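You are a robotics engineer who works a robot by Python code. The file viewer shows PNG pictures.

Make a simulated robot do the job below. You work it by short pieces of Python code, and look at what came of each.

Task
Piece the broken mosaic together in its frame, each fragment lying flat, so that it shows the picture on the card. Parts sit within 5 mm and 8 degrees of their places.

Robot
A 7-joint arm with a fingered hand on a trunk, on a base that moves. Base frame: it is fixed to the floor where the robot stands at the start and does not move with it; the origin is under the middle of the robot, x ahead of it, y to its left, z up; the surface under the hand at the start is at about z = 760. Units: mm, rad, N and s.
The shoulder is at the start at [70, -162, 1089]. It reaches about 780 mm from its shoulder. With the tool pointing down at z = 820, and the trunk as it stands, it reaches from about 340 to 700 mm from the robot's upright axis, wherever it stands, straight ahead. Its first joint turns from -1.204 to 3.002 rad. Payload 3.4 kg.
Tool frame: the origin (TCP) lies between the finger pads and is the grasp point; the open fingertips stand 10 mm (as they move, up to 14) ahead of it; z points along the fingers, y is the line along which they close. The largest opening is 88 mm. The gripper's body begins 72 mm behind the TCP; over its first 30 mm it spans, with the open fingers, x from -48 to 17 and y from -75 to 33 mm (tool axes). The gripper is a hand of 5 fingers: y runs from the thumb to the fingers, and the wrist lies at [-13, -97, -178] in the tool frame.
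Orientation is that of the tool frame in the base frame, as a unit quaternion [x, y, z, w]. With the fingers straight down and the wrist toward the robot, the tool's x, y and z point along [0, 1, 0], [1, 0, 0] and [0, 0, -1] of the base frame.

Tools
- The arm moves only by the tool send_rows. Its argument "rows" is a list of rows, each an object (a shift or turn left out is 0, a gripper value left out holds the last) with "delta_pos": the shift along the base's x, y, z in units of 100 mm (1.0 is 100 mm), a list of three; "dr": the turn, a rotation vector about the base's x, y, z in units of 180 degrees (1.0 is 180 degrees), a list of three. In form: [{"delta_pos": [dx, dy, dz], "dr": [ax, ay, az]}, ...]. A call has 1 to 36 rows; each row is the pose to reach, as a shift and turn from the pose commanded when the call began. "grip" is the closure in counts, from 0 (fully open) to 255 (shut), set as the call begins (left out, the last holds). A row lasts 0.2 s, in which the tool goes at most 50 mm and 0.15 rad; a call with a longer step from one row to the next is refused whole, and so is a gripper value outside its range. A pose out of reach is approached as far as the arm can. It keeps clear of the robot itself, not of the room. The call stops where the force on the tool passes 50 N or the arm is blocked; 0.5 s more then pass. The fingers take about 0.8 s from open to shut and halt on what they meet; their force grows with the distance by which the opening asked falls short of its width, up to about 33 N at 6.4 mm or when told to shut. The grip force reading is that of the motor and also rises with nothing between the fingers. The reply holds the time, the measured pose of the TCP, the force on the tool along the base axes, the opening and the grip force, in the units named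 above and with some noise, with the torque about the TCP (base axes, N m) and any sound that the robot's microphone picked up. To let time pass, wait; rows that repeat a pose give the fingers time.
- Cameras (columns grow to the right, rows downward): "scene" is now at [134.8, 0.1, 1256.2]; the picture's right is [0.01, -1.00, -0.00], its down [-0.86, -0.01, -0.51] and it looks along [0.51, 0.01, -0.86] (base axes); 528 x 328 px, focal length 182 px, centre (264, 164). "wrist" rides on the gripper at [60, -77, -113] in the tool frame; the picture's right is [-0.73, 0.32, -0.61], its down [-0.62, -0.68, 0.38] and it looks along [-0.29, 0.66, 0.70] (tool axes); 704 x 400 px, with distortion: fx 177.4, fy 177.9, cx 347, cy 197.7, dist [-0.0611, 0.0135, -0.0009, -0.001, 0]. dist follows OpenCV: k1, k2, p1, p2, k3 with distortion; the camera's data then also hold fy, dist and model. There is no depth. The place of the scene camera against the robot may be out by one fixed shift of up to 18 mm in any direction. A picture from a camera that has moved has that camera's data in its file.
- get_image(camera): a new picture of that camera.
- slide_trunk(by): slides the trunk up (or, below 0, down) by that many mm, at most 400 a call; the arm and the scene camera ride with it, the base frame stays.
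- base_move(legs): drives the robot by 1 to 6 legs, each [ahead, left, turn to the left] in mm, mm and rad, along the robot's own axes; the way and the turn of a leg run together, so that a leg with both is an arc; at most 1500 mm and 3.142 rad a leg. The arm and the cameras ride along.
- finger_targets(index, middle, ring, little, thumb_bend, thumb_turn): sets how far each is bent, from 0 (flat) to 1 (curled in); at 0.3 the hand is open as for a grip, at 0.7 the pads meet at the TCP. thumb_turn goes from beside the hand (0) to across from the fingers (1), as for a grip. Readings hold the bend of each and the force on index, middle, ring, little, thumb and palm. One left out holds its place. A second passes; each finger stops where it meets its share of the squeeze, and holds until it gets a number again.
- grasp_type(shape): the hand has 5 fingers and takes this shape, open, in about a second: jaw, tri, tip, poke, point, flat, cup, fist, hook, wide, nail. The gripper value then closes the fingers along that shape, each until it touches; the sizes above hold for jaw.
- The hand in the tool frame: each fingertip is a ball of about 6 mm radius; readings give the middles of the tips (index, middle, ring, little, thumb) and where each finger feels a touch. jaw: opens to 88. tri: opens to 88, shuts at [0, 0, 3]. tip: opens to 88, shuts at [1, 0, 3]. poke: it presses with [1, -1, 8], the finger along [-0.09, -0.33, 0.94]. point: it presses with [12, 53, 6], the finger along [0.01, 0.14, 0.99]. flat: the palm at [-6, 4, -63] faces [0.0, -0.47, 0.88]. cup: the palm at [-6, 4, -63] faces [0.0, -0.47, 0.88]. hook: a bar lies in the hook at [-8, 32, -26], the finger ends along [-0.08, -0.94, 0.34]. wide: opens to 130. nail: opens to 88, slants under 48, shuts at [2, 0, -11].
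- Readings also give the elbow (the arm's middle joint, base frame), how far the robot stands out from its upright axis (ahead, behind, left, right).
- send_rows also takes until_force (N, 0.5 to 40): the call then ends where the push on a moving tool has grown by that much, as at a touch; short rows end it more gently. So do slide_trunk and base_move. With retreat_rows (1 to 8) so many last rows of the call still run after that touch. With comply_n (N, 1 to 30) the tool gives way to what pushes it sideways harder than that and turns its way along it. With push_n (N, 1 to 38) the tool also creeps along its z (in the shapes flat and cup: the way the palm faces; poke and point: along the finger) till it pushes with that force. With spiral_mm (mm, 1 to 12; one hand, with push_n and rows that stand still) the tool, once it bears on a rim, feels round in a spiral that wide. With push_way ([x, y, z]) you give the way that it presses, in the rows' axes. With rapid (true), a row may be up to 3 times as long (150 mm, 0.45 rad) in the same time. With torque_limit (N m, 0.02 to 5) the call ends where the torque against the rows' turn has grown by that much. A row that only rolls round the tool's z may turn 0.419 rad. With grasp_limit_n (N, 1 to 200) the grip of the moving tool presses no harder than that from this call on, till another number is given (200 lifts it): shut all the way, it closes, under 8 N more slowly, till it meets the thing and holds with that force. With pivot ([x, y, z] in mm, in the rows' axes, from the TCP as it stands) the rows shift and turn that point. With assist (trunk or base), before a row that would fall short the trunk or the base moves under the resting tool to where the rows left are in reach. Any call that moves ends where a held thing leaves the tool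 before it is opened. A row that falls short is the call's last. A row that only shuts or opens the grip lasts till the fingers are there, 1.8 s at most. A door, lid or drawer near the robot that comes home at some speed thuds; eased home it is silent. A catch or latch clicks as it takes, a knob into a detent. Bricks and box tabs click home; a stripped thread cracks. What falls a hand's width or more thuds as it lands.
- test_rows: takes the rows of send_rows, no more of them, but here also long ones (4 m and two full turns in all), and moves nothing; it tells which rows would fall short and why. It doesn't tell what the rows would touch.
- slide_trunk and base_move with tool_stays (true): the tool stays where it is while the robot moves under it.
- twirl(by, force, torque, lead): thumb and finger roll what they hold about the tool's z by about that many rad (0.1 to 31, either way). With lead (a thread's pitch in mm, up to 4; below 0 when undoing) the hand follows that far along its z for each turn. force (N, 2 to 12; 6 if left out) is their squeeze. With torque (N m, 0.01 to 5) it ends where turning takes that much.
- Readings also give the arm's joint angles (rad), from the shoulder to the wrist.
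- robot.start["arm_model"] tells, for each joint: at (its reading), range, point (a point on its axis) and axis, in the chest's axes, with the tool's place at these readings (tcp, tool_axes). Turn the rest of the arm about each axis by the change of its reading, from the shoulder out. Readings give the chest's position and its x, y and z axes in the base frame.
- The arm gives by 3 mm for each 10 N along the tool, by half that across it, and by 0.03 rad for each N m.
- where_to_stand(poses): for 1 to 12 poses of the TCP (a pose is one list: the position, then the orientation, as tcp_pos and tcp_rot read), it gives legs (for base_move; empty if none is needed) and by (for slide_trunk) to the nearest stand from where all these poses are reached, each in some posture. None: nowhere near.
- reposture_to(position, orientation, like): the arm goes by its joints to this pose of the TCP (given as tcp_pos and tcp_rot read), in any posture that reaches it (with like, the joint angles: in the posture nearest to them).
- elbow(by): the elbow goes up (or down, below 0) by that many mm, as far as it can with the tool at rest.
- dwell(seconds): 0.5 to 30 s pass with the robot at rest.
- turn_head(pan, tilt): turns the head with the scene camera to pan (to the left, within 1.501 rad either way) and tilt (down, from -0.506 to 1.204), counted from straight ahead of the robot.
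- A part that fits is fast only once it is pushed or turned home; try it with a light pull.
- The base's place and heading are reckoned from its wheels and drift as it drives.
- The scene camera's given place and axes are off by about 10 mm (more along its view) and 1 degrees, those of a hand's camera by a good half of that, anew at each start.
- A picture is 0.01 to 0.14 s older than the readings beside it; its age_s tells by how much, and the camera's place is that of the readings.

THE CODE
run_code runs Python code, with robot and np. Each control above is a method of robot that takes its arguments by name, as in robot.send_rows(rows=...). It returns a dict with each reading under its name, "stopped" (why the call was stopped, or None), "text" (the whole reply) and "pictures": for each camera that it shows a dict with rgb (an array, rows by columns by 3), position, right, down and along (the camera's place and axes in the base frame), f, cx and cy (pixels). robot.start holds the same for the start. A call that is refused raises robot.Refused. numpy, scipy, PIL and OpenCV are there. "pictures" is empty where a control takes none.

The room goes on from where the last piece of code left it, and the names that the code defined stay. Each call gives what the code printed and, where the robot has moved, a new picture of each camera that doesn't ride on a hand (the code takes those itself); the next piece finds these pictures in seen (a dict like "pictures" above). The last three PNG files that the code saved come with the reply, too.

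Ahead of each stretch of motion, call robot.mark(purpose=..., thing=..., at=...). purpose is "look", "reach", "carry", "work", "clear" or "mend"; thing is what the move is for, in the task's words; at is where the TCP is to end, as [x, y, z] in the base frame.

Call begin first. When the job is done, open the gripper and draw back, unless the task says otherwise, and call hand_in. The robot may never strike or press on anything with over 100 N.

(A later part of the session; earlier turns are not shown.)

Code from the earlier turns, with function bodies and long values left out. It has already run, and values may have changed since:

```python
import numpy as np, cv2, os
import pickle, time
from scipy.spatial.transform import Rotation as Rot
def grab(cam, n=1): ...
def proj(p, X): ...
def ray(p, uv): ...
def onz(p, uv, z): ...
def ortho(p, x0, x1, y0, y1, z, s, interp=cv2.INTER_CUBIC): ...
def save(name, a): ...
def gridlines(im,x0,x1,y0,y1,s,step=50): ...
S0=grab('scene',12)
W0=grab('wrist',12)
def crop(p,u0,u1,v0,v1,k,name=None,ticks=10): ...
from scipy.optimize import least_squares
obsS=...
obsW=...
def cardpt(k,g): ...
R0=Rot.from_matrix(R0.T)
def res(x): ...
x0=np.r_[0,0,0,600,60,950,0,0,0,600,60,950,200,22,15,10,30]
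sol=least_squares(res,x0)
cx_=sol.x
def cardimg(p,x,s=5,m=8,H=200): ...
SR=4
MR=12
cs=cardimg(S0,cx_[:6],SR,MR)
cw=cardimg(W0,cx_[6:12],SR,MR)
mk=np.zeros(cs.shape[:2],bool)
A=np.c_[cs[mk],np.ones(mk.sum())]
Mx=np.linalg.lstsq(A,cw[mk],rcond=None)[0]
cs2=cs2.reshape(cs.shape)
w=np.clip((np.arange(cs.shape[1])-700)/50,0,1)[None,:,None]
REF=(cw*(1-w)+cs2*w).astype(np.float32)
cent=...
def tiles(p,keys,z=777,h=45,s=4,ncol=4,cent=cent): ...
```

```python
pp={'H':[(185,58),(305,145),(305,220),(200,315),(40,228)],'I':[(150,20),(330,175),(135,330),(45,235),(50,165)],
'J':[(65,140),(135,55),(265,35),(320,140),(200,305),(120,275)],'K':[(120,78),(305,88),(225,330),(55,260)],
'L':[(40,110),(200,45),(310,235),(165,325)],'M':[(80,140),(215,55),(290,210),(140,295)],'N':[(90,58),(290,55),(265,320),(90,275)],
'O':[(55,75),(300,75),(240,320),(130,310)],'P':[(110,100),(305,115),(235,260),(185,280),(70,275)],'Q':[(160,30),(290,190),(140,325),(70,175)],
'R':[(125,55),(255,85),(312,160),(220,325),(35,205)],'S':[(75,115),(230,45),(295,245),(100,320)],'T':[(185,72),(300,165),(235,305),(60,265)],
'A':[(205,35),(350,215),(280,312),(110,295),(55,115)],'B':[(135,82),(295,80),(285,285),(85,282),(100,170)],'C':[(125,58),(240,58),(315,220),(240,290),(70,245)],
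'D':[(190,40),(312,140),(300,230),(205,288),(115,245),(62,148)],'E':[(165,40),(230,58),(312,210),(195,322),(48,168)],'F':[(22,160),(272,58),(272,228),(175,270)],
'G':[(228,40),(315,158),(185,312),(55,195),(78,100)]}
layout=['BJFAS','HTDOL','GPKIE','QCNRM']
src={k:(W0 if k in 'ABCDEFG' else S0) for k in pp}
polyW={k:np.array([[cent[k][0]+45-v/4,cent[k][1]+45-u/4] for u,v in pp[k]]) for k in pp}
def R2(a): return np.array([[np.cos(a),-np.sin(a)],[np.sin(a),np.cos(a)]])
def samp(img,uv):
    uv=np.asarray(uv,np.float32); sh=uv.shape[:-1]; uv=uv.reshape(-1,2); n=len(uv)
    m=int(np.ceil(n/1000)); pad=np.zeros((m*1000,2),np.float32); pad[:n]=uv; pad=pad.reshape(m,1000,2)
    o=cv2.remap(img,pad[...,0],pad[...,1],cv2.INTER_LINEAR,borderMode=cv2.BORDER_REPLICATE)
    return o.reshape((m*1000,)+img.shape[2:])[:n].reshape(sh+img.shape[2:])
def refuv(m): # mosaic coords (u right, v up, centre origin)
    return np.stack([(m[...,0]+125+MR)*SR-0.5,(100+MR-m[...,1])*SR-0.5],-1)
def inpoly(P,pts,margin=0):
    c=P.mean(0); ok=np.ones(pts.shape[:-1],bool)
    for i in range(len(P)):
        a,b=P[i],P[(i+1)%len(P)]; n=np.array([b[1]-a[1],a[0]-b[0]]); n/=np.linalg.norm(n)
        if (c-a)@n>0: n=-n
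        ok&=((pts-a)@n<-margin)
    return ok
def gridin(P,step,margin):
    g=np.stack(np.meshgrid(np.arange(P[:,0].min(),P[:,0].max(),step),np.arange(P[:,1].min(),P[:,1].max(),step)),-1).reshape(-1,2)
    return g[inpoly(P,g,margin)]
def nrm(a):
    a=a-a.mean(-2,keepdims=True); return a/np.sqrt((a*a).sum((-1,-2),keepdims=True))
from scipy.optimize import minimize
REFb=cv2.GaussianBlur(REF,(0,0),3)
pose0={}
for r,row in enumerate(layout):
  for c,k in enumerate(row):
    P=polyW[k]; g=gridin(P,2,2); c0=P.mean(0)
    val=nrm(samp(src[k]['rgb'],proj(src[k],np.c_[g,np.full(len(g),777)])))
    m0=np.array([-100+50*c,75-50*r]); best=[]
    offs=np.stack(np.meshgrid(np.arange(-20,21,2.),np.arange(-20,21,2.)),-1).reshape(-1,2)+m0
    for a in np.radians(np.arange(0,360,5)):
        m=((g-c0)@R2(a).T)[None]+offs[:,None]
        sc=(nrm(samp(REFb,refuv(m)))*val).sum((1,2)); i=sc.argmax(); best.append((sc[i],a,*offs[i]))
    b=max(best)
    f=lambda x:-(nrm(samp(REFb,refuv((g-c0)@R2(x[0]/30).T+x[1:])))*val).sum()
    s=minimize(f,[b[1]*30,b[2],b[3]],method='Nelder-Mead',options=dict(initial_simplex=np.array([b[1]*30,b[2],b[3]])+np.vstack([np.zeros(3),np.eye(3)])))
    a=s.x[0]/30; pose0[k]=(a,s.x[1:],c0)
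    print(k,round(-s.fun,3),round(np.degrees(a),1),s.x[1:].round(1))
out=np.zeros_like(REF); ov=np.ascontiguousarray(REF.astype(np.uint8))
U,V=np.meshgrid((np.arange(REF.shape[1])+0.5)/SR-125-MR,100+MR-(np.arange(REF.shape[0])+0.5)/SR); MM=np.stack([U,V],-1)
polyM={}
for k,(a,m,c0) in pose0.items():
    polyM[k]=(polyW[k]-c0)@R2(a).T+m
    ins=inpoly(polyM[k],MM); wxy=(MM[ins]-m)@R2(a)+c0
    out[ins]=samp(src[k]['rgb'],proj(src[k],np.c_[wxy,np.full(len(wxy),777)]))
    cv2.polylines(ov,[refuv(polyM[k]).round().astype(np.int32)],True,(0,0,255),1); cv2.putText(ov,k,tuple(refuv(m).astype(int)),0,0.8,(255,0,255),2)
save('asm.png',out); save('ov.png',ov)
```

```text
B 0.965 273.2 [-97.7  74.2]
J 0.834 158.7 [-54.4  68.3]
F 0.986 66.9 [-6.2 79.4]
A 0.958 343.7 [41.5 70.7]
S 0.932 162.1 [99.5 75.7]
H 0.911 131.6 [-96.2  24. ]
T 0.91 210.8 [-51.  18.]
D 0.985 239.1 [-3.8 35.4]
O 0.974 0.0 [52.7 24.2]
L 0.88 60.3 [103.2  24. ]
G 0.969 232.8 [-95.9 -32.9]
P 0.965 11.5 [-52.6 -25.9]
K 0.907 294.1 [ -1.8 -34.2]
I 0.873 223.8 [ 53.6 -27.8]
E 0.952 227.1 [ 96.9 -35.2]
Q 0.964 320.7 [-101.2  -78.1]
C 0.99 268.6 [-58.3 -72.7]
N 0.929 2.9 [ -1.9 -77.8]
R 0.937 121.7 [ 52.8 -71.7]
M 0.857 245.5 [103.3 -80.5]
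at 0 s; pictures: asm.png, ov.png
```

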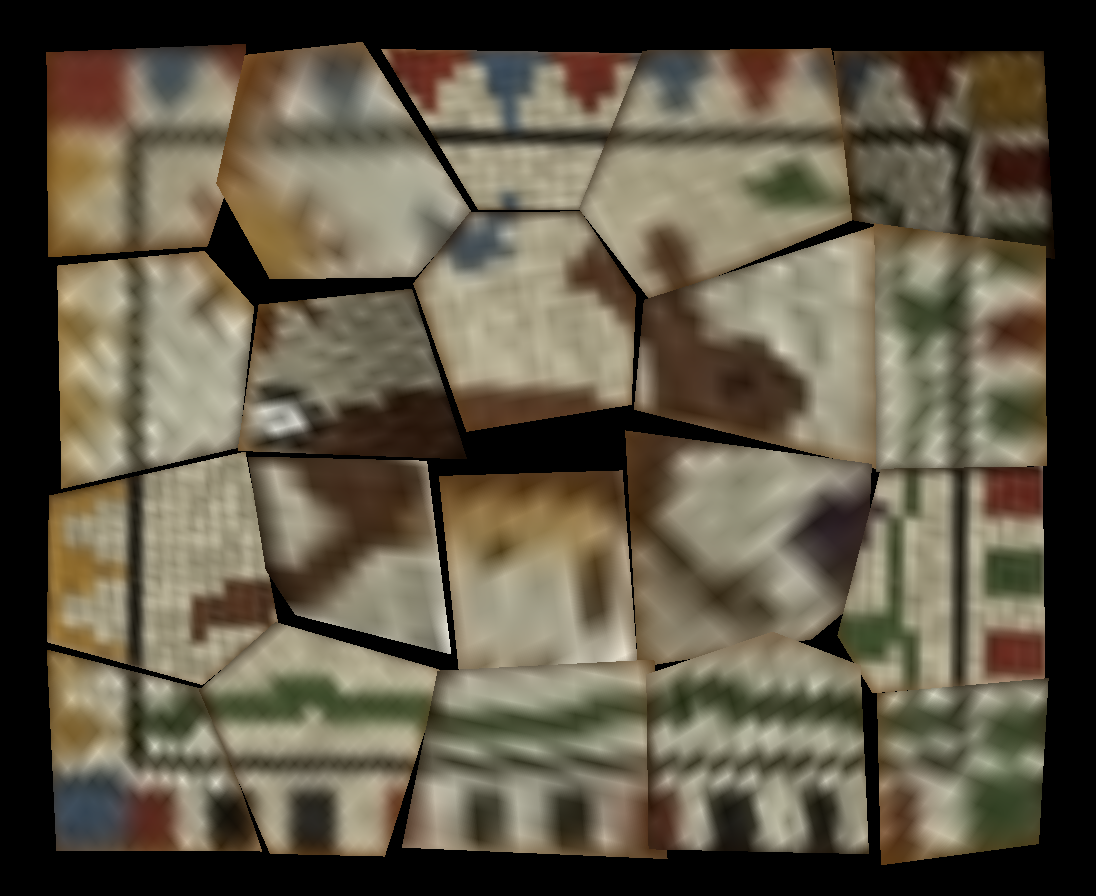

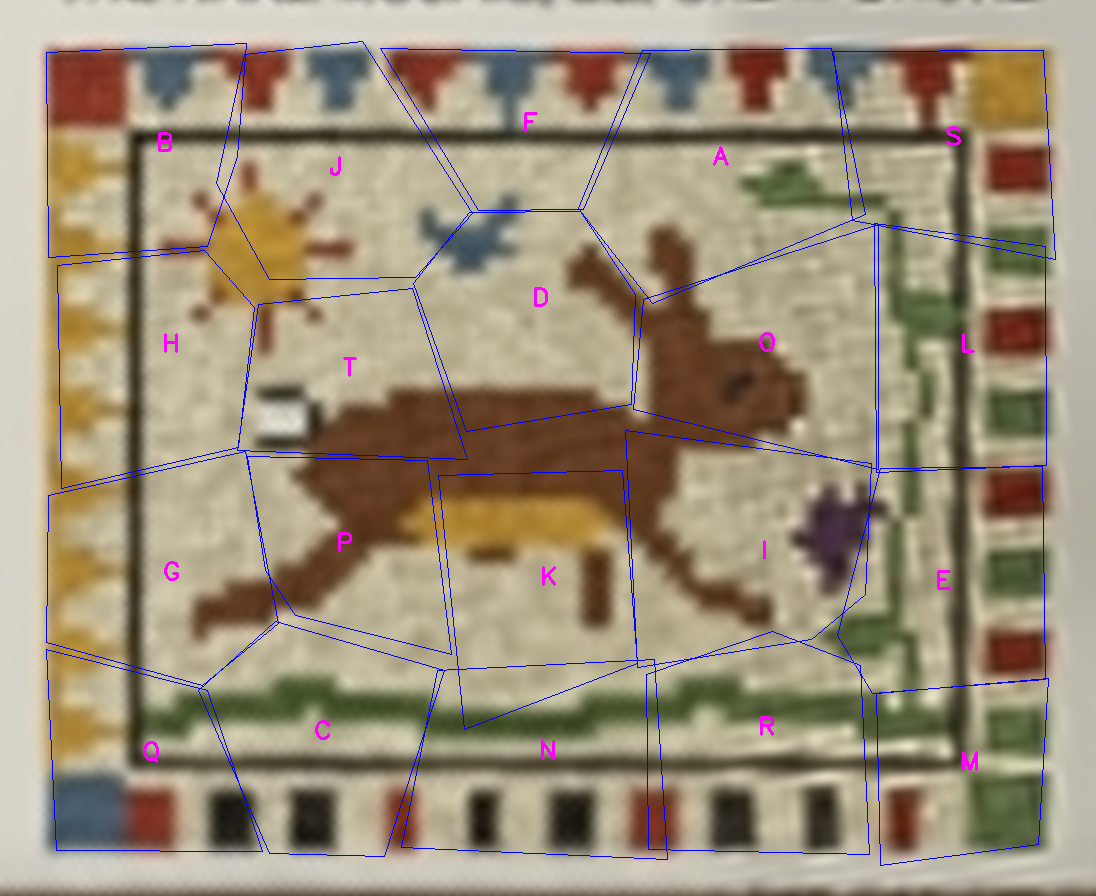

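```python
AM=robot.start['arm_model']
Q0=np.array(AM['at']); RNG=np.array(AM['range']); PT=np.array(AM['point']); AX=np.array(AM['axis']); AX/=np.linalg.norm(AX,axis=1)[:,None]
TCP0=np.array(AM['tcp']); TR0=Rot.from_matrix(np.array(AM['tool_axes']).T).as_matrix()
def rodr(a,t):
    K=np.array([[0,-a[2],a[1]],[a[2],0,-a[0]],[-a[1],a[0],0]]); return np.eye(3)+np.sin(t)*K+(1-np.cos(t))*K@K
def fk(q,full=False):
    R=np.eye(3); t=np.zeros(3); ps=[]; axs=[]
    for i in range(7):
        ps.append(R@PT[i]+t); axs.append(R@AX[i])
        Ri=rodr(AX[i],q[i]-Q0[i]); t=t+R@(PT[i]-Ri@PT[i]); R=R@Ri
    p=R@TCP0+t
    if full: return p,R@TR0,np.array(ps),np.array(axs)
    return p,R@TR0
RD=np.array([[0,1,0],[1,0,0],[0,0,-1.]]).T
def Rtool(psi): return rodr([0,0,1],psi)@RD
def logR(R): return cv2.Rodrigues(R)[0].ravel()
def ik(p,R,q,it=60,mar=0.06):
    q=q.copy(); lo=RNG[:,0]+mar; hi=RNG[:,1]-mar; mid=RNG.mean(1); half=(RNG[:,1]-RNG[:,0])/2
    for i in range(it):
        pc,Rc,ps,axs=fk(q,True)
        e=np.r_[(p-pc)/300,logR(R@Rc.T)]
        if np.linalg.norm(e)<1e-3 and i>3: break
        J=np.vstack([np.cross(axs,pc-ps).T/300,axs.T])
        u=(q-mid)/half
        free=np.ones(7)
        for rep in range(3):
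            Jf=J*free; Ji=Jf.T@np.linalg.inv(Jf@Jf.T+1e-3*np.eye(6))
            dq=Ji@e+((np.diag(free)-Ji@Jf)@(-0.3*u**5) if i<it-15 else 0)
            bad=((q<=lo+1e-6)&(dq<0))|((q>=hi-1e-6)&(dq>0))
            if not bad.any(): break
            free[bad]=0
        dq*=min(1,0.3/max(1e-9,np.abs(dq).max())); q=np.clip(q+dq,lo,hi)
    pc,Rc=fk(q); return q,np.linalg.norm(p-pc),np.linalg.norm(logR(R@Rc.T))
def yawrange(x,y,z,chz):
    p=np.array([x,y,z-chz]); psi0=np.arctan2(y+162,x-70)
    q=Q0.copy()
    for s in np.linspace(0,1,6)[1:]:
        q,e1,e2=ik(TCP0*(1-s)+p*s,Rtool(psi0*s),q,30)
    if e1>2 or e2>0.01: return None
    o=[]
    for sg in(-1,1):
        qq=q.copy(); a=psi0
        for j in range(36):
            qq,e1,e2=ik(p,Rtool(a+sg*np.radians(10)),qq,30)
            if e1>2 or e2>0.01: break
            a+=sg*np.radians(10)
        o.append(int(np.degrees(a)))
    return o
t=time.time()
for chz in (1089,1200,1300):
    print('chest',chz)
    for x in (650,550,450,350,270):
        print(x,[yawrange(x,y,780,chz) for y in (250,100,-50,-200,-350)])
print(time.time()-t)
print(onz(S0,[(198,226.7),(217,230),(317,246),(100,210)],0).round())
print(onz(S0,[(137,196.5),(417,240),(379,88),(196,79)],760).round())
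```

```text
chest 1089
650 [None, [-15, 34], [-59, 30], [-83, 16], [-77, -7]]
550 [[30, 50], [-41, 58], [-76, 43], [-94, 35], [-101, 8]]
450 [[7, 67], [-45, 74], [-103, 66], [-95, 44], [-86, 13]]
350 [[25, 85], [-16, 103], None, None, [-43, 106]]
270 [[44, 104], [22, 132], None, None, None]
chest 1200
650 [None, None, [-29, 20], [-53, 6], [-37, -17]]
550 [None, [-41, 48], [-86, 43], [-104, 35], [-111, 8]]
450 [[17, 67], [-45, 74], None, None, [-146, 33]]
350 [[15, 85], None, None, None, None]
270 [[34, 104], None, None, None, None]
chest 1300
650 [None, None, None, None, None]
550 [None, [-1, 38], [-56, 53], [-84, 55], [-71, 18]]
450 [None, None, None, None, None]
350 [[45, 75], None, None, None, None]
270 [None, None, None, None, None]
7.403405427932739
[[ 383.  443.    0.]
 [ 363.  314.    0.]
 [ 274. -332.    0.]
 [ 487. 1148.    0.]]
[[ 314.  366.  760.]
 [ 207. -387.  760.]
 [ 799. -472.  760.]
 [ 851.  305.  760.]]
at 0 s; pictures: none, as the robot has not moved
```

```python
SH=PT[1].copy(); WR0=PT[5].copy(); WT=TR0.T@(WR0-TCP0)
def rodv(a,t):
    a=np.asarray(a,float); t=np.asarray(t,float)
    K=np.array([[0,-a[2],a[1]],[a[2],0,-a[0]],[-a[1],a[0],0]])
    return np.eye(3)+np.sin(t)[...,None,None]*K+(1-np.cos(t))[...,None,None]*(K@K)
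def ang_about(a,u,v):
    u=u-(u@a)[...,None]*a; v=v-(v@a)[...,None]*a
    return np.arctan2(np.cross(u,v)@a,(u*v).sum(-1))
def decomp(R,a1,a2,a3,sg):
    v=R@a3; c=np.clip(v@a1,-1,1)
    A=a1@a3; B=a1@np.cross(a2,a3); ph=np.arctan2(B,A)
    t2=ph+sg*np.arccos(np.clip(c/np.hypot(A,B),-1,1))
    Rm=rodv(a2,t2); t1=ang_about(a1,Rm@a3,v)
    Rr=np.swapaxes(rodv(a1,t1)@Rm,-1,-2)@R
    t3=ang_about(a3,np.broadcast_to(a2,v.shape),Rr@a2)
    return np.stack([t1,t2,t3],-1)
q4s=np.linspace(RNG[3,0],RNG[3,1],400); W4=rodv(AX[3],q4s-Q0[3])@(WR0-PT[3])+PT[3]-SH; D4=np.linalg.norm(W4,axis=1)
i4=D4.argmax(); print('max reach',D4.max(),q4s[i4],D4[-1])
PH=np.radians(np.arange(0,360,4)); MID=RNG.mean(1)
def ikall(p,R):
    w=p+R@WT-SH; d=np.linalg.norm(w)
    if d>D4.max() or d<D4[-1]: return np.zeros((0,7)),np.zeros(0)
    q4=np.interp(-d,-D4[i4:],q4s[i4:]); R4=rodr(AX[3],q4-Q0[3]); w0=R4@(WR0-PT[3])+PT[3]-SH
    ax=np.cross(w0,w); s=np.linalg.norm(ax); Ra=rodr(ax/s,np.arctan2(s,w0@w))
    Rs=rodv(w/d,PH)@Ra; Rw=np.swapaxes(Rs@R4,-1,-2)@R@TR0.T
    out=[]
    for s1 in(1,-1):
        a=decomp(Rs,*AX[:3],s1)
        for s2 in(1,-1):
            b=decomp(Rw,*AX[4:],s2); out.append(np.c_[a,np.full(len(a),q4-Q0[3]),b]+Q0)
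    q=np.vstack(out); q=(q-MID+np.pi)%(2*np.pi)-np.pi+MID
    m=np.minimum(q-RNG[:,0],RNG[:,1]-q).min(1)
    return q[m>0],m[m>0]
q,m=ikall(TCP0,TR0); i=np.abs(q-Q0).sum(1).argmin(); print(q[i].round(2),len(q),fk(q[0])[0])
def ymap(x,y,z,chz):
    s=''
    for a in range(-180,180,15):
        q,m=ikall(np.array([x,y,z-chz]),Rtool(np.radians(a)))
        s+='.' if len(m)==0 else ('#' if m.max()>0.12 else '+')
    return s
print('yaw -180..165 step 15')
for chz in (1000,1089,1200,1300):
    print('chest',chz)
    for x in (650,550,450,350,270):
        print(x,' '.join(ymap(x,y,780,chz) for y in (250,100,-50,-200,-350)))
```

```text
max reach 572.9510886024904 0.2026185714285714 234.84069620325974
[ 2.34  0.18 -1.81  1.79 -1.5   1.33 -1.55] 34 [448.90002397  77.80001919  -2.09998511]
yaw -180..165 step 15
chest 1000
650 ........................ ...........######....... ........+#########...... .......+#########....... .......########.........
550 .............++##+...... .........+##########.... .......+############+... ....+.+++##########+.... ....##############......
450 ............++######+... ........++#############. .....++################+ ......++++###########+.. .+###++############+....
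350 .............++#######+. #+.......++############# ###+######+.....+####### ++..++++.......+#######+ ####+###++++##########+#
270 ...............+#######+ ###+.......+++++++###### #######++..........+#### #++++............++##### ####++.......+##########
chest 1089
650 ........................ ...........+####........ ........#########....... .......#########........ .......#######..........
550 ..............+++....... .........+##########.... .......+#############... ....+++#############.... ....##############......
450 ............++######.... .........+#############. +...++++++#############+ ++..++++++############++ +####++++###########+...
350 .............++#######+. #++.......++############ #########+++++++######## #++++++......++######### ###+++###############+##
270 ...............+#######+ ###+.........++######### ########++........+##### ##++++..........+####### ######+....++###########
chest 1200
650 ........................ ........................ ..........#####......... .........######......... ..........##............
550 ........................ ..........########...... ......++############.... .....+#############..... .....###########........
450 .............+####+..... .........++###########.. +...++++++#############+ ++++++++###############+ .+##################....
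350 .............+#######+.. #++.......+++########### ####+++++++############# ###+++++++############## #####+++################
270 .............++#######+. ##++.......+############ #####+++.+############## ###+++..+##+############ ####++++################
chest 1300
650 ........................ ........................ ........................ ........................ ........................
550 ........................ ............+###........ .........########....... .......#########........ .......#######..........
450 ........................ .........+##########.... .....++##############... ..+##################... ...##############.......
350 .............+#####+.... ..........+############# ####+++++############### ######++################ ########################
270 .............+#######... ##+.......+############# ####+++.+############### #####++################# ########################
at 0 s; pictures: none, as the robot has not moved
```

```python
KEYS=''.join(layout)
def clip(P,n,d):
    out=[]; s=P@n-d
    for i in range(len(P)):
        j=(i+1)%len(P)
        if s[i]<=0: out.append(P[i])
        if s[i]*s[j]<0: out.append(P[i]+(P[j]-P[i])*s[i]/(s[i]-s[j]))
    return np.array(out)
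def halfplanes(seeds,i,g=0,gb=0):
    N=[[1,0],[-1,0],[0,1],[0,-1]]; D=[125-gb,125-gb,100-gb,100-gb]
    for j in range(len(seeds)):
        if j!=i:
            n=seeds[j]-seeds[i]; n=n/np.linalg.norm(n); N.append(n); D.append(n@(seeds[i]+seeds[j])/2-g)
    return np.array(N,float),np.array(D,float)
def cell(seeds,i,g=0,gb=0):
    P=np.array([[-200,-200],[200,-200],[200,200],[-200,200.]])
    for n,d in zip(*halfplanes(seeds,i,g,gb)): P=clip(P,n,d)
    return P
def edgepts(P,ts=(0.2,0.5,0.8)): return np.array([P[i]*(1-t)+P[(i+1)%len(P)]*t for i in range(len(P)) for t in ts])
EP={k:edgepts(polyM[k]) for k in KEYS}
def resv(x):
    s=x[:40].reshape(20,2); o=[]
    for i,k in enumerate(KEYS):
        N,D=halfplanes(s,i,x[40],x[41]); o+=list((EP[k]@N.T-D).max(1)*(1 if k in 'ABCDEFG' else 0.4))
    return np.r_[o,0.003*(x[:40]-s0.ravel())]
s0=np.array([[-100+50*c,75-50*r] for r in range(4) for c in range(5)],float)
xi=np.r_[np.array([polyM[k].mean(0) for k in KEYS]).ravel(),0.5,0.5]
sol=least_squares(resv,xi,loss='soft_l1',f_scale=0.5); seeds=sol.x[:40].reshape(20,2); print(sol.x[40:],np.median(np.abs(sol.fun))); print(seeds.round(1).tolist())
CELL={k:cell(seeds,i,0.8,0.8) for i,k in enumerate(KEYS)}
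ov=np.ascontiguousarray(np.clip(out,0,255).astype(np.uint8))
for k in KEYS: cv2.polylines(ov,[(refuv(CELL[k])*16).round().astype(np.int32)],True,(0,255,255),1,cv2.LINE_AA,4)
save('ov.png',ov)
```

```text
[0.30135811 0.12197716] 0.2853820083203004
[[-111.2, 72.4], [-47.6, 62.9], [-7.8, 86.3], [39.7, 66.5], [112.8, 78.5], [-103.6, 24.0], [-47.2, 19.8], [-10.0, 32.8], [55.4, 23.9], [108.6, 26.8], [-88.5, -34.3], [-50.4, -25.7], [-3.2, -21.6], [44.5, -19.5], [109.3, -36.4], [-100.1, -80.5], [-62.9, -66.4], [-1.1, -87.0], [52.3, -82.6], [111.9, -82.1]]
at 0 s; pictures: ov.png
```

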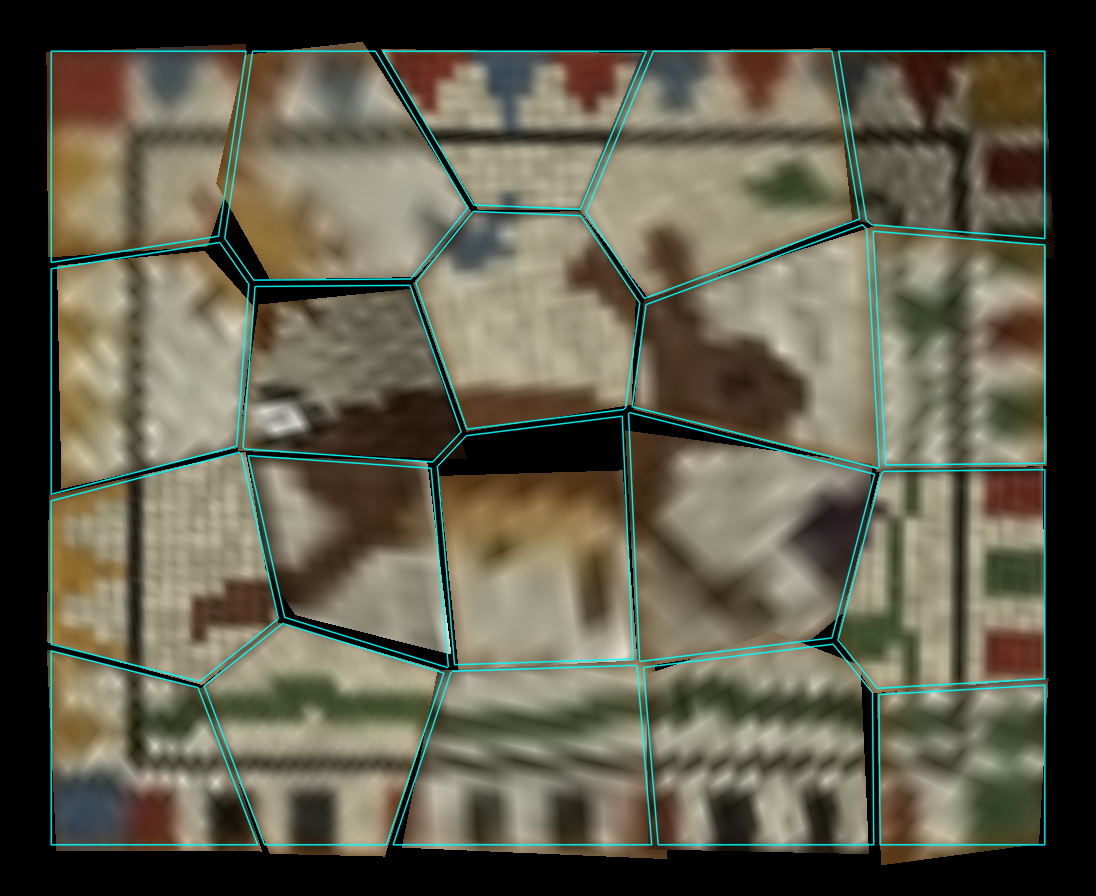

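```python
def centroid(P):
    x,y=P.T; x1,y1=np.roll(x,-1),np.roll(y,-1); c=x*y1-x1*y; A=c.sum()/2
    return np.array([((x+x1)*c).sum(),((y+y1)*c).sum()])/(6*A)
def closest(P,p):
    A=P; B=np.roll(P,-1,0); t=np.clip(((p-A)*(B-A)).sum(1)/((B-A)**2).sum(1),0,1); C=A+t[:,None]*(B-A)
    d=np.linalg.norm(C-p,axis=1); i=d.argmin(); L=np.linalg.norm(B[i]-A[i])
    return d[i],C[i],min(t[i],1-t[i])*L
def contact(P,x,sg,r=6):
    # P in tool xy (any handedness); ball comes along y from side sg at lateral x
    A=P; B=np.roll(P,-1,0); c=P.mean(0); best=None
    for a,b in zip(A,B):
        e=b-a; L=np.linalg.norm(e); n=np.array([e[1],-e[0]])/L
        if n@(a-c)<0: n=-n
        if n[1]*sg<0.05: continue
        y=(n@a+r-n[0]*x)/n[1]
        if best is None or y*sg<best[0]*sg:
            cp=np.array([x,y])-r*n; t=(cp-a)@e/L; best=(y,n,min(t,L-t))
    return best
FX=(7,-7)
def tool2(P,g,c):  # g: angle of tool y in plane; tool x = y rotated +90 (seen from above)
    ey=np.array([np.cos(g),np.sin(g)]); ex=np.array([-ey[1],ey[0]])
    return np.c_[(P-c)@ex,(P-c)@ey],ex,ey
def grasps(k,step=3,maxang=17):
    P=CELL[k]; c=centroid(P); res=[]
    for g in np.radians(np.arange(0,360,step)):
        T,ex,ey=tool2(P,g,c); best=None
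        for o in np.arange(-7,7.1,1):
            cs_=[contact(T,o,-1)]+[contact(T,o+f,1) for f in FX]
            if min(cc[2] for cc in cs_)<3.5: continue
            an=max(np.degrees(np.arccos(abs(cc[1][1]))) for cc in cs_)
            cost=an+1.5*abs(o)+max(0,7-min(cc[2] for cc in cs_))
            if an<=maxang and (best is None or cost<best['cost']):
                yf=(cs_[1][0]+cs_[2][0])/2; best=dict(g=g,o=o,an=an,cost=cost,w=yf-cs_[0][0]-12,m=c+o*ex+ey*(yf+cs_[0][0])/2)
        if best: res.append(best)
    return res
GR={k:grasps(k) for k in KEYS}
def groups(L):
    out=[];cur=[]
    for a in L:
        if cur and a['g']-cur[-1]['g']>np.radians(4): out.append(cur);cur=[]
        cur.append(a)
    if cur: out.append(cur)
    return out
for k in KEYS:
    print(k,' | '.join('g%d an%d o%d w%d'%(np.degrees(b['g'])+.5,b['an'],b['o'],b['w']) for b in [min(G,key=lambda a:a['cost']) for G in groups(GR[k])]))
# frame estimate from wrist ortho
fc=np.array([(567,487),(1010,553),(957,912),(514,843)],float); fw=np.c_[800-fc[:,1]/1.8,400-fc[:,0]/1.8]; print(fw,np.linalg.norm(fw-np.roll(fw,1,0),axis=1))
FC=fw.mean(0); e=(fw[1]-fw[0]+fw[2]-fw[3]); FA=np.arctan2(e[1],e[0]); print(FC,np.degrees(FA))
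```

```text
B g0 an8 o0 w45 | g93 an5 o0 w49 | g177 an5 o0 w45 | g273 an5 o0 w49 | g357 an5 o0 w45
J g33 an2 o-3 w55 | g90 an0 o1 w57 | g156 an15 o0 w58 | g270 an0 o0 w57 | g336 an15 o-7 w54
F g90 an2 o0 w38 | g270 an2 o0 w38
A g24 an14 o-2 w67 | g99 an11 o0 w53 | g174 an16 o0 w61 | g279 an11 o0 w53 | g354 an16 o2 w60
S g6 an6 o0 w47 | g87 an2 o0 w44 | g186 an6 o0 w47 | g267 an3 o0 w44 | g357 an12 o0 w48
H g0 an4 o0 w47 | g102 an3 o0 w52 | g177 an3 o0 w47 | g282 an3 o0 w52 | g357 an3 o0 w47
T g6 an13 o0 w48 | g87 an3 o0 w42 | g186 an13 o0 w48 | g267 an3 o0 w42
D g27 an7 o3 w48 | g93 an5 o0 w51 | g183 an16 o2 w51 | g207 an7 o0 w49 | g273 an5 o0 w51 | g336 an16 o2 w56
O g0 an7 o0 w58 | g180 an7 o0 w58 | g357 an6 o0 w58
L g3 an3 o0 w41 | g87 an3 o0 w56 | g183 an3 o0 w41 | g267 an3 o0 w56 | g357 an6 o0 w41
G g6 an6 o0 w53 | g90 an14 o0 w50 | g117 an12 o-1 w52 | g186 an6 o0 w53 | g270 an14 o-3 w48 | g300 an15 o6 w50 | g357 an15 o2 w54
P g9 an4 o0 w41 | g81 an8 o0 w43 | g189 an4 o0 w41 | g258 an8 o0 w43 | g357 an15 o0 w42
K g3 an1 o0 w45 | g93 an4 o0 w58 | g183 an1 o0 w45 | g273 an4 o0 w58 | g357 an7 o0 w46
I g0 an14 o0 w55 | g87 an11 o0 w52 | g174 an8 o0 w55 | g267 an11 o0 w52 | g354 an8 o0 w55
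E g0 an14 o0 w47 | g93 an2 o0 w53 | g174 an8 o0 w47 | g273 an2 o0 w53 | g354 an8 o0 w47
Q g9 an11 o0 w43 | g84 an8 o0 w42 | g189 an11 o0 w43 | g264 an8 o0 w42
C g81 an8 o0 w51 | g264 an11 o0 w51
N g90 an1 o0 w44 | g174 an12 o0 w55 | g270 an1 o0 w44 | g354 an12 o0 w55
R g3 an2 o0 w55 | g93 an3 o0 w47 | g183 an2 o0 w55 | g273 an3 o0 w47 | g357 an7 o0 w55
M g0 an0 o0 w41 | g93 an2 o0 w38 | g180 an0 o0 w41 | g273 an2 o0 w38 | g357 an3 o0 w41
[[ 529.44444444   85.        ]
 [ 492.77777778 -161.11111111]
 [ 293.33333333 -131.66666667]
 [ 331.66666667  114.44444444]] [199.95755722 248.82749739 201.60620459 249.07854877]
[411.80555556 -23.33333333] -98.66353352345884
at 0 s; pictures: none, as the robot has not moved
```

```python
ST=robot.start
cur_p=np.array(ST['tcp_pos']); 
def trow(p,psi,p0=None,psi0=0):
    p0=cur_p if p0 is None else p0
    return {'delta_pos':list((np.array(p)-p0)/100),'dr':[0,0,(psi-psi0)/180]}
t=time.time()
for P in ([420,-20,790],[330,-100,790],[350,-300,790]):
  for sg in(1,-1):
    rows=[trow(P,0)]+[trow(P,sg*a) for a in range(15,271,15)]
    r=robot.test_rows(rows=rows); print(P,sg,r['text'][:900]); 
print(r.keys(),time.time()-t)
```

```text
[420, -20, 790] 1 would fall short: row 7, 8, 9, 10, 11, 12, 13, 14, 15, 16, 17, 18, 19 (row 7: joint 3, 7 at its end (1 is at the shoulder); short by 2.0 mm and 0.209 rad; another posture of the arm reaches the last pose; with assist the robot looks for a place from which the rows are in reach)
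fingertips at the last pose, as now bent (base frame): [[425.0, -67.0, 788.0], [411.0, -68.0, 787.0], [397.0, -68.0, 790.0], [384.0, -65.0, 806.0], [420.0, 32.0, 789.0]]
[420, -20, 790] -1 every row is in reach
fingertips at the last pose, as now bent (base frame): [[415.0, 31.0, 788.0], [429.0, 32.0, 787.0], [443.0, 32.0, 790.0], [456.0, 30.0, 806.0], [420.0, -68.0, 789.0]]
[330, -100, 790] 1 would fall short: row 1, 2, 3, 4, 5, 6, 7, 8, 9, 10, 11, 12, 13, 14, 15, 16, 17, 18, 19 (row 1: joint 4 at its end (1 is at the shoulder); short by 126.0 mm and 0.0 rad; another posture of the arm reaches the last pose; with assist the robot looks for a place from which the rows are in reach)
fingertips at the last pose, as now bent (base frame): [[335.0, -147.0, 788.0], [321.0, -148.0, 787.0], [307.0, -148.0, 790.0], [294.0, -145.0, 806.0], [330.0, -48.0, 789.0]]
[330, -100, 790] -1 would fall short: row 1, 2, 3, 4 (row 1: joint 4 at its end (1 is at the shoulder); short by 126.0 mm and 0.0 rad; another posture of the arm reaches the last pose; with assist the robot looks for a place from which the rows are in reach)
fingertips at the last pose, as now bent (base frame): [[325.0, -49.0, 788.0], [339.0, -48.0, 787.0], [353.0, -48.0, 790.0], [366.0, -50.0, 806.0], [330.0, -148.0, 789.0]]
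[350, -300, 790] 1 would fall short: row 1, 2, 3, 4, 9, 10, 11, 12, 13, 14, 15, 16, 17, 18, 19 (row 1: joint 4 at its end (1 is at the shoulder); short by 233.0 mm and 0.0 rad; another posture of the arm reaches the last pose; with assist the robot looks for a place from which the rows are in reach)
fingertips at the last pose, as now bent (base frame): [[355.0, -347.0, 788.0], [341.0, -348.0, 787.0], [327.0, -348.0, 790.0], [314.0, -345.0, 806.0], [350.0, -248.0, 789.0]]
[350, -300, 790] -1 would fall short: row 1, 2, 3, 4, 5, 6, 7, 8, 9, 10, 11, 12, 13 (row 1: joint 4 at its end (1 is at the shoulder); short by 233.0 mm and 0.0 rad; another posture of the arm reaches the last pose; with assist the robot looks for a place from which the rows are in reach)
fingertips at the last pose, as now bent (base frame): [[345.0, -249.0, 788.0], [359.0, -248.0, 787.0], [373.0, -248.0, 790.0], [386.0, -250.0, 806.0], [350.0, -348.0, 789.0]]
dict_keys(['stopped', 'text', 'would fall short', 'fingertips at the last pose, as now bent (base frame)', 'pictures']) 3.9227631092071533
at 0 s; pictures: scene
```

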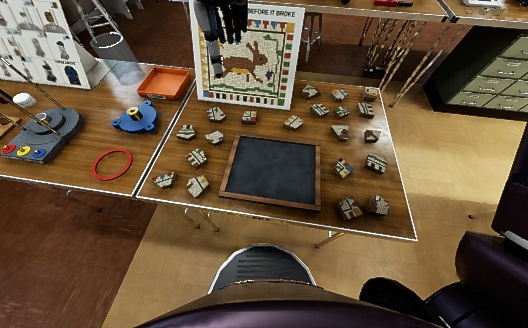

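```python
import re
def shortrows(rows):
    r=robot.test_rows(rows=rows); t=r['text'].split('\n')[0]
    if t.startswith('every'): return [],t
    m=re.match(r'would fall short: row ([0-9, ]+)',t)
    return [int(a) for a in m.group(1).replace(' ','').split(',') if a],t
def yr(x,y,z):
    a0=int(np.round(np.degrees(np.arctan2(y+162,x-70))/15)*15)
    o=[]
    for sg in(-1,1):
        angs=[a0+sg*a for a in range(0,286,15)]
        rows=[trow([520,-50,900],0),trow([480,-100,z],0)]+[trow([x,y,z],a) for a in angs]
        s,t=shortrows(rows); ok=[(i+3 not in s) for i in range(len(angs))]
        o.append(''.join('#' if v else '.' for v in ok))
    s=o[0][::-1]+o[1][1:]; full=' '*((a0+90)//15)+s
    return full
t=time.time()
print(' '*12,''.join('|' if a%90==0 else ' ' for a in range(-375,400,15)),'(marks at -360,-270,..)')
for z in (780,680,590):
    print('chest',1089+780-z)
    for (x,y) in [(600,-160),(550,50),(500,-160),(500,-350),(450,50),(400,-160),(400,-350),(350,50),(330,-160),(300,-350),(200,-400)]:
        print('%5d %5d  '%(x,y),yr(x,y,z))
print(time.time()-t)
```

```text
|     |     |     |     |     |     |     |     |   (marks at -360,-270,..)
chest 1089
  600  -160         .............#########...............##
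  550    50           ............##########...............##
  500  -160         ####.......############.............###
  500  -350       #............##########..............##
  450    50           ####.......#############..............#
  400  -160         ########################.............##
  400  -350       #######.........#############..........
  350    50           #########################..............
  330  -160         #############.........##...............
  300  -350      ##################.###########.........
  200  -400     #####.....................####.........
chest 1189
  600  -160         .............#########................#
  550    50           .............########................##
  500  -160         ####......##############...............
  500  -350       ............############...............
  450    50           ##.........#############...............
  400  -160         ##################....##...............
  400  -350       ##################..###................
  350    50           ###################...###..............
  330  -160         #############...........#..............
  300  -350      .#################.....................
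  200  -400     ##############.........................
chest 1279
  600  -160         ...............########................
  550    50           ...............####.#..................
  500  -160         ...........#######....###..............
  500  -350       .............######.######.............
  450    50           ............######.....#...............
  400  -160         #################........#.............
  400  -350       ######..##########........#............
  350    50           ##################.....................
  330  -160         ###############........................
  300  -350      ##################................#####
  200  -400     ##################.................####
63.42000603675842
at 0 s; pictures: scene
```

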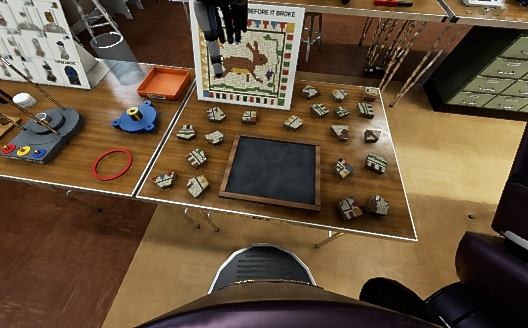

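```python
np.set_printoptions(suppress=True,linewidth=160,precision=2)
def elbowpos(q): return fk(q,True)[2][3]
for P in ([420,-20,780],[330,-110,780],[500,50,780]):
  print(P)
  for a in range(150,-211,-30):
    q,m=ikall(np.array(P)-[0,0,1089.],Rtool(np.radians(a)))
    s='%5d '%a
    for sel in (q[:,5]>0,q[:,5]<0):
        if sel.any():
            i=np.where(sel)[0][m[sel].argmax()]; s+=' %s m%.2f n%d el%s'%(q[i],m[i],sel.sum(),elbowpos(q[i]).round().astype(int))
        else: s+=' '*40+'-'
    print(s)
```

```text
[420, -20, 780]
  150  [ 1.67  0.3  -2.23  1.41 -0.61  1.12  1.16] m0.30 n14 el[ 372 -229   12] [ 1.67  0.3  -2.23  1.41  2.53 -1.12 -1.98] m0.30 n13 el[ 372 -229   12]
  120  [ 1.55  0.53 -2.01  1.62 -0.89  0.87  1.75] m0.55 n19 el[ 349 -294  -16] [ 1.55  0.53 -2.01  1.62  2.25 -0.87 -1.4 ] m0.55 n17 el[ 349 -294  -16]
   90  [ 1.56  0.65 -2.04  1.86 -1.33  0.54  2.53] m0.47 n22 el[ 330 -329  -14] [ 1.44  0.69 -1.87  1.86  1.71 -0.66 -0.57] m0.66 n22 el[ 321 -337  -41]
   60  [ 1.56  0.69 -2.06  2.07 -2.26  0.57 -2.46] m0.45 n17 el[ 323 -338  -15] [ 1.56  0.69 -2.06  2.07  0.88 -0.57  0.68] m0.45 n24 el[ 323 -338  -15]
   30  [ 1.26  0.69 -1.73  2.19 -2.58  1.14 -1.93] m0.28 n21 el[ 312 -336  -83] [ 1.65  0.56 -2.2   2.19  0.49 -0.94  1.6 ] m0.32 n21 el[ 344 -304    4]
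    0  [ 1.77  0.27 -2.35  2.2  -2.5   1.23 -0.86] m0.19 n9 el[ 370 -225   42] [ 1.77  0.27 -2.35  2.2   0.64 -1.23  2.28] m0.19 n9 el[ 370 -225   42]
  -30  [ 1.87  0.01 -2.41  2.07 -2.08  1.27 -0.41] m0.14 n6 el[ 371 -145   71] [ 1.87  0.01 -2.41  2.07  1.06 -1.27  2.73] m0.14 n6 el[ 371 -145   71]
  -60  [ 1.9  -0.14 -2.44  1.87 -1.62  1.25 -0.2 ] m0.13 n6 el[ 363 -101   78] [ 1.87 -0.1  -2.4   1.87  1.49 -1.31  2.94] m0.06 n6 el[ 368 -111   70]
  -90  [ 1.87 -0.18 -2.46  1.63 -1.22  1.3  -0.07] m0.10 n5 el[363 -88  69]                                        -
 -120  [ 1.83 -0.17 -2.5   1.42 -0.89  1.36  0.09] m0.06 n3 el[366 -90  55]                                        -
 -150  [ 1.78 -0.09 -2.5   1.29 -0.65  1.38  0.34] m0.03 n3 el[ 373 -115   41] [ 1.78 -0.09 -2.5   1.29  2.49 -1.38 -2.8 ] m0.03 n3 el[ 373 -115   41]
 -180  [ 1.75  0.05 -2.45  1.29 -0.5   1.29  0.67] m0.12 n7 el[ 378 -158   33] [ 1.75  0.05 -2.45  1.29  2.64 -1.29 -2.47] m0.12 n7 el[ 378 -158   33]
 -210  [ 1.67  0.3  -2.23  1.41 -0.61  1.12  1.16] m0.30 n14 el[ 372 -229   12] [ 1.67  0.3  -2.23  1.41  2.53 -1.12 -1.98] m0.30 n13 el[ 372 -229   12]
[330, -110, 780]
  150  [ 1.64  0.73 -2.15  1.92 -0.97  1.06  1.36] m0.35 n12 el[ 316 -349    2] [ 1.64  0.73 -2.15  1.92  2.17 -1.06 -1.78] m0.35 n12 el[ 316 -349    2]
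  120  [ 1.55  0.93 -2.05  2.05 -1.13  0.84  1.83] m0.46 n15 el[ 274 -394  -16] [ 1.55  0.93 -2.05  2.05  2.01 -0.84 -1.31] m0.46 n15 el[ 274 -394  -16]
   90  [ 1.65  1.04 -2.21  2.22 -1.52  0.51  2.54] m0.29 n21 el[ 247 -415   -3] [ 1.65  1.04 -2.21  2.22  1.62 -0.51 -0.6 ] m0.29 n21 el[ 247 -415   -3]
   60  [ 1.74  1.04 -2.41  2.41 -2.59  0.51 -2.34] m0.11 n14 el[ 244 -417    9] [ 1.74  1.04 -2.41  2.41  0.56 -0.51  0.8 ] m0.11 n23 el[ 244 -417    9]
   30                                         -                                        -
    0                                         -                                        -
  -30                                         -                                        -
  -60  [ 1.89  0.05 -2.51  2.36 -1.9   1.34  0.19] m0.05 n3 el[ 370 -160   76] [ 1.89  0.05 -2.51  2.36  1.24 -1.34 -2.95] m0.05 n3 el[ 370 -160   76]
  -90  [ 1.88  0.08 -2.46  2.18 -1.52  1.29  0.32] m0.10 n4 el[ 370 -168   75] [ 1.88  0.08 -2.46  2.18  1.62 -1.29 -2.82] m0.10 n4 el[ 370 -168   75]
 -120  [ 1.86  0.16 -2.44  2.01 -1.22  1.26  0.46] m0.13 n5 el[ 371 -191   68] [ 1.86  0.16 -2.44  2.01  1.93 -1.26 -2.68] m0.13 n5 el[ 371 -191   68]
 -150  [ 1.81  0.31 -2.38  1.9  -1.02  1.25  0.68] m0.16 n6 el[ 366 -236   50] [ 1.81  0.31 -2.38  1.9   2.12 -1.25 -2.46] m0.16 n6 el[ 366 -236   50]
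 -180  [ 1.77  0.48 -2.33  1.87 -0.9   1.16  0.95] m0.23 n8 el[ 351 -285   36] [ 1.77  0.48 -2.33  1.87  2.24 -1.16 -2.19] m0.23 n8 el[ 351 -285   36]
 -210  [ 1.64  0.73 -2.15  1.92 -0.97  1.06  1.36] m0.35 n12 el[ 316 -349    2] [ 1.64  0.73 -2.15  1.92  2.17 -1.06 -1.78] m0.35 n12 el[ 316 -349    2]
[500, 50, 780]
  150                                         -                                        -
  120  [ 1.56  0.14 -2.13  1.03 -0.53  1.02  1.49] m0.39 n20 el[ 378 -181  -18] [ 1.5   0.17 -2.    1.03  2.46 -1.06 -1.59] m0.35 n17 el[ 377 -188  -32]
   90  [ 1.47  0.36 -1.88  1.38 -1.12  0.7   2.32] m0.68 n26 el[ 366 -244  -39] [ 1.47  0.36 -1.88  1.38  2.03 -0.7  -0.82] m0.69 n23 el[ 366 -244  -39]
   60  [ 1.66  0.34 -2.17  1.64 -1.87  0.38 -2.64] m0.36 n20 el[ 369 -241   10] [ 1.43  0.44 -1.83  1.64  1.21 -0.64  0.32] m0.74 n28 el[ 357 -266  -49]
   30  [ 1.56  0.34 -2.02  1.77 -2.39  0.84 -1.8 ] m0.47 n26 el[ 369 -239  -16] [ 1.56  0.34 -2.02  1.77  0.75 -0.84  1.35] m0.54 n26 el[ 369 -239  -16]
    0  [ 1.69  0.12 -2.2   1.75 -2.3   1.1  -1.15] m0.32 n16 el[ 379 -176   21] [ 1.69  0.12 -2.2   1.75  0.84 -1.1   1.99] m0.32 n16 el[ 379 -176   21]
  -30  [ 1.8  -0.14 -2.36  1.59 -1.89  1.17 -0.75] m0.21 n9 el[369 -98  50] [ 1.8  -0.14 -2.36  1.59  1.25 -1.17  2.39] m0.21 n9 el[369 -98  50]
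  -60  [ 1.78 -0.29 -2.43  1.31 -1.46  1.3  -0.58] m0.11 n5 el[358 -53  40] [ 1.78 -0.29 -2.43  1.31  1.68 -1.3   2.56] m0.11 n5 el[358 -53  40]
  -90                                         -                                        -
 -120                                         -                                        -
 -150                                         -                                        -
 -180                                         -                                        -
 -210                                         -                                        -
at 0 s; pictures: none, as the robot has not moved
```

```python
t=time.time()
GX=np.arange(70,701,30); GY=np.arange(-620,371,30); GZ=np.array([-400,-310,-220,-140]); GA=np.arange(0,360,15)
TB=np.full((2,len(GX),len(GY),len(GZ),len(GA)),-0.15,np.float32)
Rs_=[Rtool(np.radians(a)) for a in GA]
for ix,x in enumerate(GX):
  for iy,y in enumerate(GY):
    if np.hypot(x-70,y+162)>680 or np.hypot(x,y)<240: continue
    for iz,z in enumerate(GZ):
      for ia in range(len(GA)):
        p_=np.array([x,y,z],float); q,m=ikall(p_,Rs_[ia])
        if len(m):
            m=np.minimum(m,(q[:,3]-0.45)*0.6)
            ok=q[:,2]<0
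            for f,sel in enumerate((ok&(q[:,5]>0),ok&(q[:,5]<0))):
                if sel.any(): TB[f,ix,iy,iz,ia]=m[sel].max()
print(time.time()-t)
```

```text
328.42152214050293
at 0 s; pictures: none, as the robot has not moved
```

```python
from scipy.interpolate import RegularGridInterpolator as RGI
TI=[RGI((GX,GY,GZ,np.r_[GA,360]),np.concatenate([TB[f],TB[f][...,:1]],-1),bounds_error=False,fill_value=-0.15) for f in (0,1)]
def marg(f,xy,z,psi,st):
    d=(np.asarray(xy)-st[:2])@R2(np.radians(st[2])); a=(np.asarray(psi)-st[2])%360
    return TI[f](np.c_[d,np.full(len(d),z),a])
# piece pose on table: world = R(th)*m + t
PW={}
for k,(a,m,c0) in pose0.items(): PW[k]=(-a,c0-R2(-a)@m)
def wrap(a): return (a+180)%360-180
CAND={}
for k in KEYS:
    L=[a for G in groups(GR[k]) for a in G if a['cost']<=min(b['cost'] for b in G)+4 and a['cost']<14]
    th,t_=PW[k]
    CAND[k]=dict(L=L,pk=np.array([R2(th)@a['m']+t_ for a in L]),pl=np.array([R2(FA)@a['m']+FC for a in L]),
       a1=np.array([wrap(np.degrees(a['g']+th)) for a in L]),a2=np.array([wrap(np.degrees(a['g']+FA)) for a in L]))
def evalst(st,f,chs):
    o={}
    for k in KEYS:
        C=CAND[k]
        m1=np.array([marg(f,C['pk'],778-c,C['a1'],st) for c in chs]); m2=np.array([marg(f,C['pl'],782-c,C['a2'],st) for c in chs])
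        mm=np.minimum(m1,m2); i=np.unravel_index(mm.argmax(),mm.shape); o[k]=(mm[i],chs[i[0]],C['a1'][i[1]],C['a2'][i[1]])
    return o
t=time.time(); RES={}
for bx in (-120,-60,0,60):
  for by in (-240,-160,-80,0,80,160,240):
    for th in (-8,15,40):
      st=np.array([bx,by,th],float)
      for f in (0,1): RES[(bx,by,th,f)]=evalst(st,f,[950,1020,1089,1170])
print(time.time()-t)
for f in (0,1):
    L=sorted([(sum(v[0]>0.12 for v in o.values()),s) for s,o in RES.items() if s[3]==f],reverse=True)[:10]
    for n,s in L: print(s,n,'miss',''.join(k for k,v in RES[s].items() if v[0]<=0.12))
for k in KEYS:
    L=sorted([(round(float(o[k][0]),2),s,o[k][1],int(o[k][2]),int(o[k][3])) for s,o in RES.items()],reverse=True); print(k,L[0],[l for l in L if l[1][3]!=L[0][1][3]][0])
```

```text
37.40079927444458
(60, 0, 15, 0) 15 miss FAOLC
(60, 160, 15, 0) 14 miss JOPKCN
(60, 80, 15, 0) 13 miss JFAOLKC
(60, -80, 40, 0) 13 miss JFATLKC
(60, -80, 15, 0) 13 miss BFAOLGC
(60, -160, 40, 0) 13 miss FASTGKC
(60, -240, 40, 0) 13 miss BFASTGC
(0, -160, 40, 0) 13 miss BAOLGKC
(60, 160, -8, 0) 12 miss BJAOKICN
(60, -160, 15, 0) 12 miss BFASTOGC
(60, 80, 15, 1) 15 miss JAOKC
(60, 0, 15, 1) 15 miss FAOLC
(60, 160, 15, 1) 14 miss JOPKCN
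(60, -80, 40, 1) 13 miss JFATLKC
(60, -80, 15, 1) 13 miss BFAOLGC
(60, -160, 40, 1) 13 miss FASTGKC
(60, -240, 40, 1) 13 miss BFASTGC
(0, -160, 40, 1) 13 miss BAOLGKC
(0, 80, 15, 1) 12 miss BJAOKICN
(0, 0, 15, 1) 12 miss BJAOGKIC
B (0.39, (60, 240, 40, 0), 1089, 2, 177) (0.32, (60, 160, 40, 1), 1089, -3, 171)
J (0.18, (60, -80, 15, 1), 1020, -62, -2) (0.18, (60, -80, 15, 0), 1020, -62, -2)
F (0.52, (-120, 240, -8, 1), 1020, 26, -5) (0.51, (-120, 240, -8, 0), 950, 23, -8)
A (0.36, (60, 240, 40, 0), 1170, 115, 0) (0.34, (60, 160, 40, 1), 1170, 115, 0)
S (0.58, (60, 160, 15, 0), 1170, 26, 90) (0.55, (-120, 240, 15, 1), 1089, -72, -8)
H (0.69, (0, -160, 40, 1), 1170, 42, 75) (0.58, (60, -160, 15, 0), 1020, 42, 75)
T (0.67, (60, 240, -8, 1), 1170, -24, 87) (0.63, (60, 240, 15, 0), 1170, -24, 87)
D (0.43, (60, -160, 40, 1), 1170, 30, 171) (0.39, (60, -160, 40, 0), 1170, 30, 171)
O (0.29, (0, 80, 40, 0), 1089, -6, -104) (0.19, (60, -240, 40, 1), 1170, 176, 78)
L (0.34, (60, 240, 15, 0), 1089, -66, -104) (0.28, (0, -80, -8, 1), 950, 23, -14)
G (0.3, (-60, 240, 40, 0), 1089, 133, -92) (0.26, (-60, 240, -8, 1), 950, -43, 90)
P (0.46, (60, 0, 40, 0), 1170, -107, 165) (0.32, (60, 0, 40, 1), 1089, -110, 162)
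K (0.48, (60, -240, 40, 1), 1170, -21, 174) (0.47, (60, -240, 40, 0), 1089, -24, 171)
I (0.45, (60, -240, 40, 1), 1089, 40, 165) (0.29, (60, -160, 40, 0), 1020, 43, 168)
E (0.55, (-60, 240, 40, 0), 1170, 120, -110) (0.46, (0, -160, 40, 1), 1170, 39, 168)
Q (0.42, (-60, 160, 40, 0), 1089, -62, 159) (0.4, (-60, 160, 40, 1), 1170, -62, 159)
C (-0.0, (60, 240, 15, 1), 1170, 172, -17) (-0.01, (0, 240, 40, 0), 1170, 175, -14)
N (0.27, (60, -80, 40, 1), 1170, -89, 174) (0.27, (60, -80, 40, 0), 1170, -89, 174)
R (0.71, (-60, -240, 15, 1), 1170, 64, 87) (0.53, (60, -240, 40, 0), 1170, 148, 171)
M (0.53, (0, -240, 40, 1), 1170, 21, 168) (0.52, (60, -240, 15, 0), 1089, 21, 168)
at 0 s; pictures: none, as the robot has not moved
```

```python
def mkcand(maxcost=19,slack=4):
  for k in KEYS:
    L=[a for G in groups(GR[k]) for a in G if a['cost']<=min(b['cost'] for b in G)+slack and a['cost']<maxcost]
    th,t_=PW[k]
    CAND[k]=dict(L=L,pk=np.array([R2(th)@a['m']+t_ for a in L]),pl=np.array([R2(FA)@a['m']+FC for a in L]),
       a1=np.array([wrap(np.degrees(a['g']+th)) for a in L]),a2=np.array([wrap(np.degrees(a['g']+FA)) for a in L]))
mkcand()
for st,f,chs in [((0,0,0),0,[1089]),((0,0,0),0,[1000,1089,1170]),((0,0,0),1,[1089]),((0,200,20),0,[1089]),((0,200,20),1,[1089]),((30,-150,30),0,[1089]),((30,-150,30),1,[1089])]:
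    o=evalst(np.array(st,float),f,chs)
    print(st,f,chs); print('   ',' '.join('%s:%.2f(%d;%d>%d)'%(k,*v) for k,v in o.items() if v[0]>0.05))
```

```text
(0, 0, 0) 0 [1089]
    S:0.06(1089;-153>-89) H:0.30(1089;-26>6) T:0.12(1089;53>165) D:0.06(1089;30>171) O:0.09(1089;2>-95) L:0.16(1089;32>-5) P:0.17(1089;66>-20) E:0.22(1089;39>168) Q:0.10(1089;126>-11) N:0.15(1089;-11>-107) R:0.25(1089;64>87) M:0.21(1089;-62>84)
(0, 0, 0) 0 [1000, 1089, 1170]
    S:0.16(1170;26>90) H:0.32(1170;45>78) T:0.12(1089;53>165) D:0.06(1170;30>171) O:0.09(1089;2>-95) L:0.16(1089;32>-5) P:0.24(1000;66>-20) E:0.27(1170;39>168) Q:0.15(1000;123>-14) N:0.15(1000;-5>-101) R:0.42(1170;64>87) M:0.21(1089;-62>84)
(0, 0, 0) 1 [1089]
    S:0.06(1089;-153>-89) H:0.54(1089;42>75) T:0.12(1089;53>165) D:0.05(1089;30>171) L:0.17(1089;32>-5) P:0.16(1089;66>-20) E:0.22(1089;39>168) Q:0.10(1089;126>-11) N:0.14(1089;-11>-107) R:0.26(1089;64>87) M:0.25(1089;21>168)
(0, 200, 20) 0 [1089]
    F:0.10(1089;26>-5) S:0.47(1089;17>81) H:0.45(1089;42>75) T:0.54(1089;-21>90) D:0.13(1089;-29>111) O:0.23(1089;2>-95) L:0.30(1089;-54>-92) E:0.29(1089;120>-110) Q:0.27(1089;-62>159) C:0.20(1089;-7>162)
(0, 200, 20) 1 [1089]
    F:0.11(1089;26>-5) S:0.35(1089;17>81) H:0.48(1089;42>75) T:0.43(1089;-27>84) D:0.13(1089;-29>111) L:0.13(1089;-54>-92) E:0.21(1089;39>168) Q:0.27(1089;-62>159) C:0.20(1089;-7>162)
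(30, -150, 30) 0 [1089]
    J:0.44(1089;-2>57) H:0.56(1089;42>75) D:0.30(1089;30>171) O:0.08(1089;-6>-104) L:0.07(1089;-66>-104) P:0.15(1089;-107>165) K:0.37(1089;-24>171) I:0.18(1089;43>168) E:0.38(1089;39>168) Q:0.12(1089;126>-11) N:0.17(1089;-11>-107) R:0.42(1089;148>171) M:0.32(1089;30>177)
(30, -150, 30) 1 [1089]
    J:0.48(1089;-2>57) H:0.62(1089;48>81) D:0.30(1089;30>171) O:0.08(1089;-6>-104) L:0.07(1089;-66>-104) P:0.09(1089;72>-14) K:0.37(1089;-24>171) I:0.22(1089;40>165) E:0.38(1089;39>168) Q:0.12(1089;126>-11) N:0.17(1089;-11>-107) R:0.39(1089;148>171) M:0.32(1089;30>177)
at 0 s; pictures: none, as the robot has not moved
```

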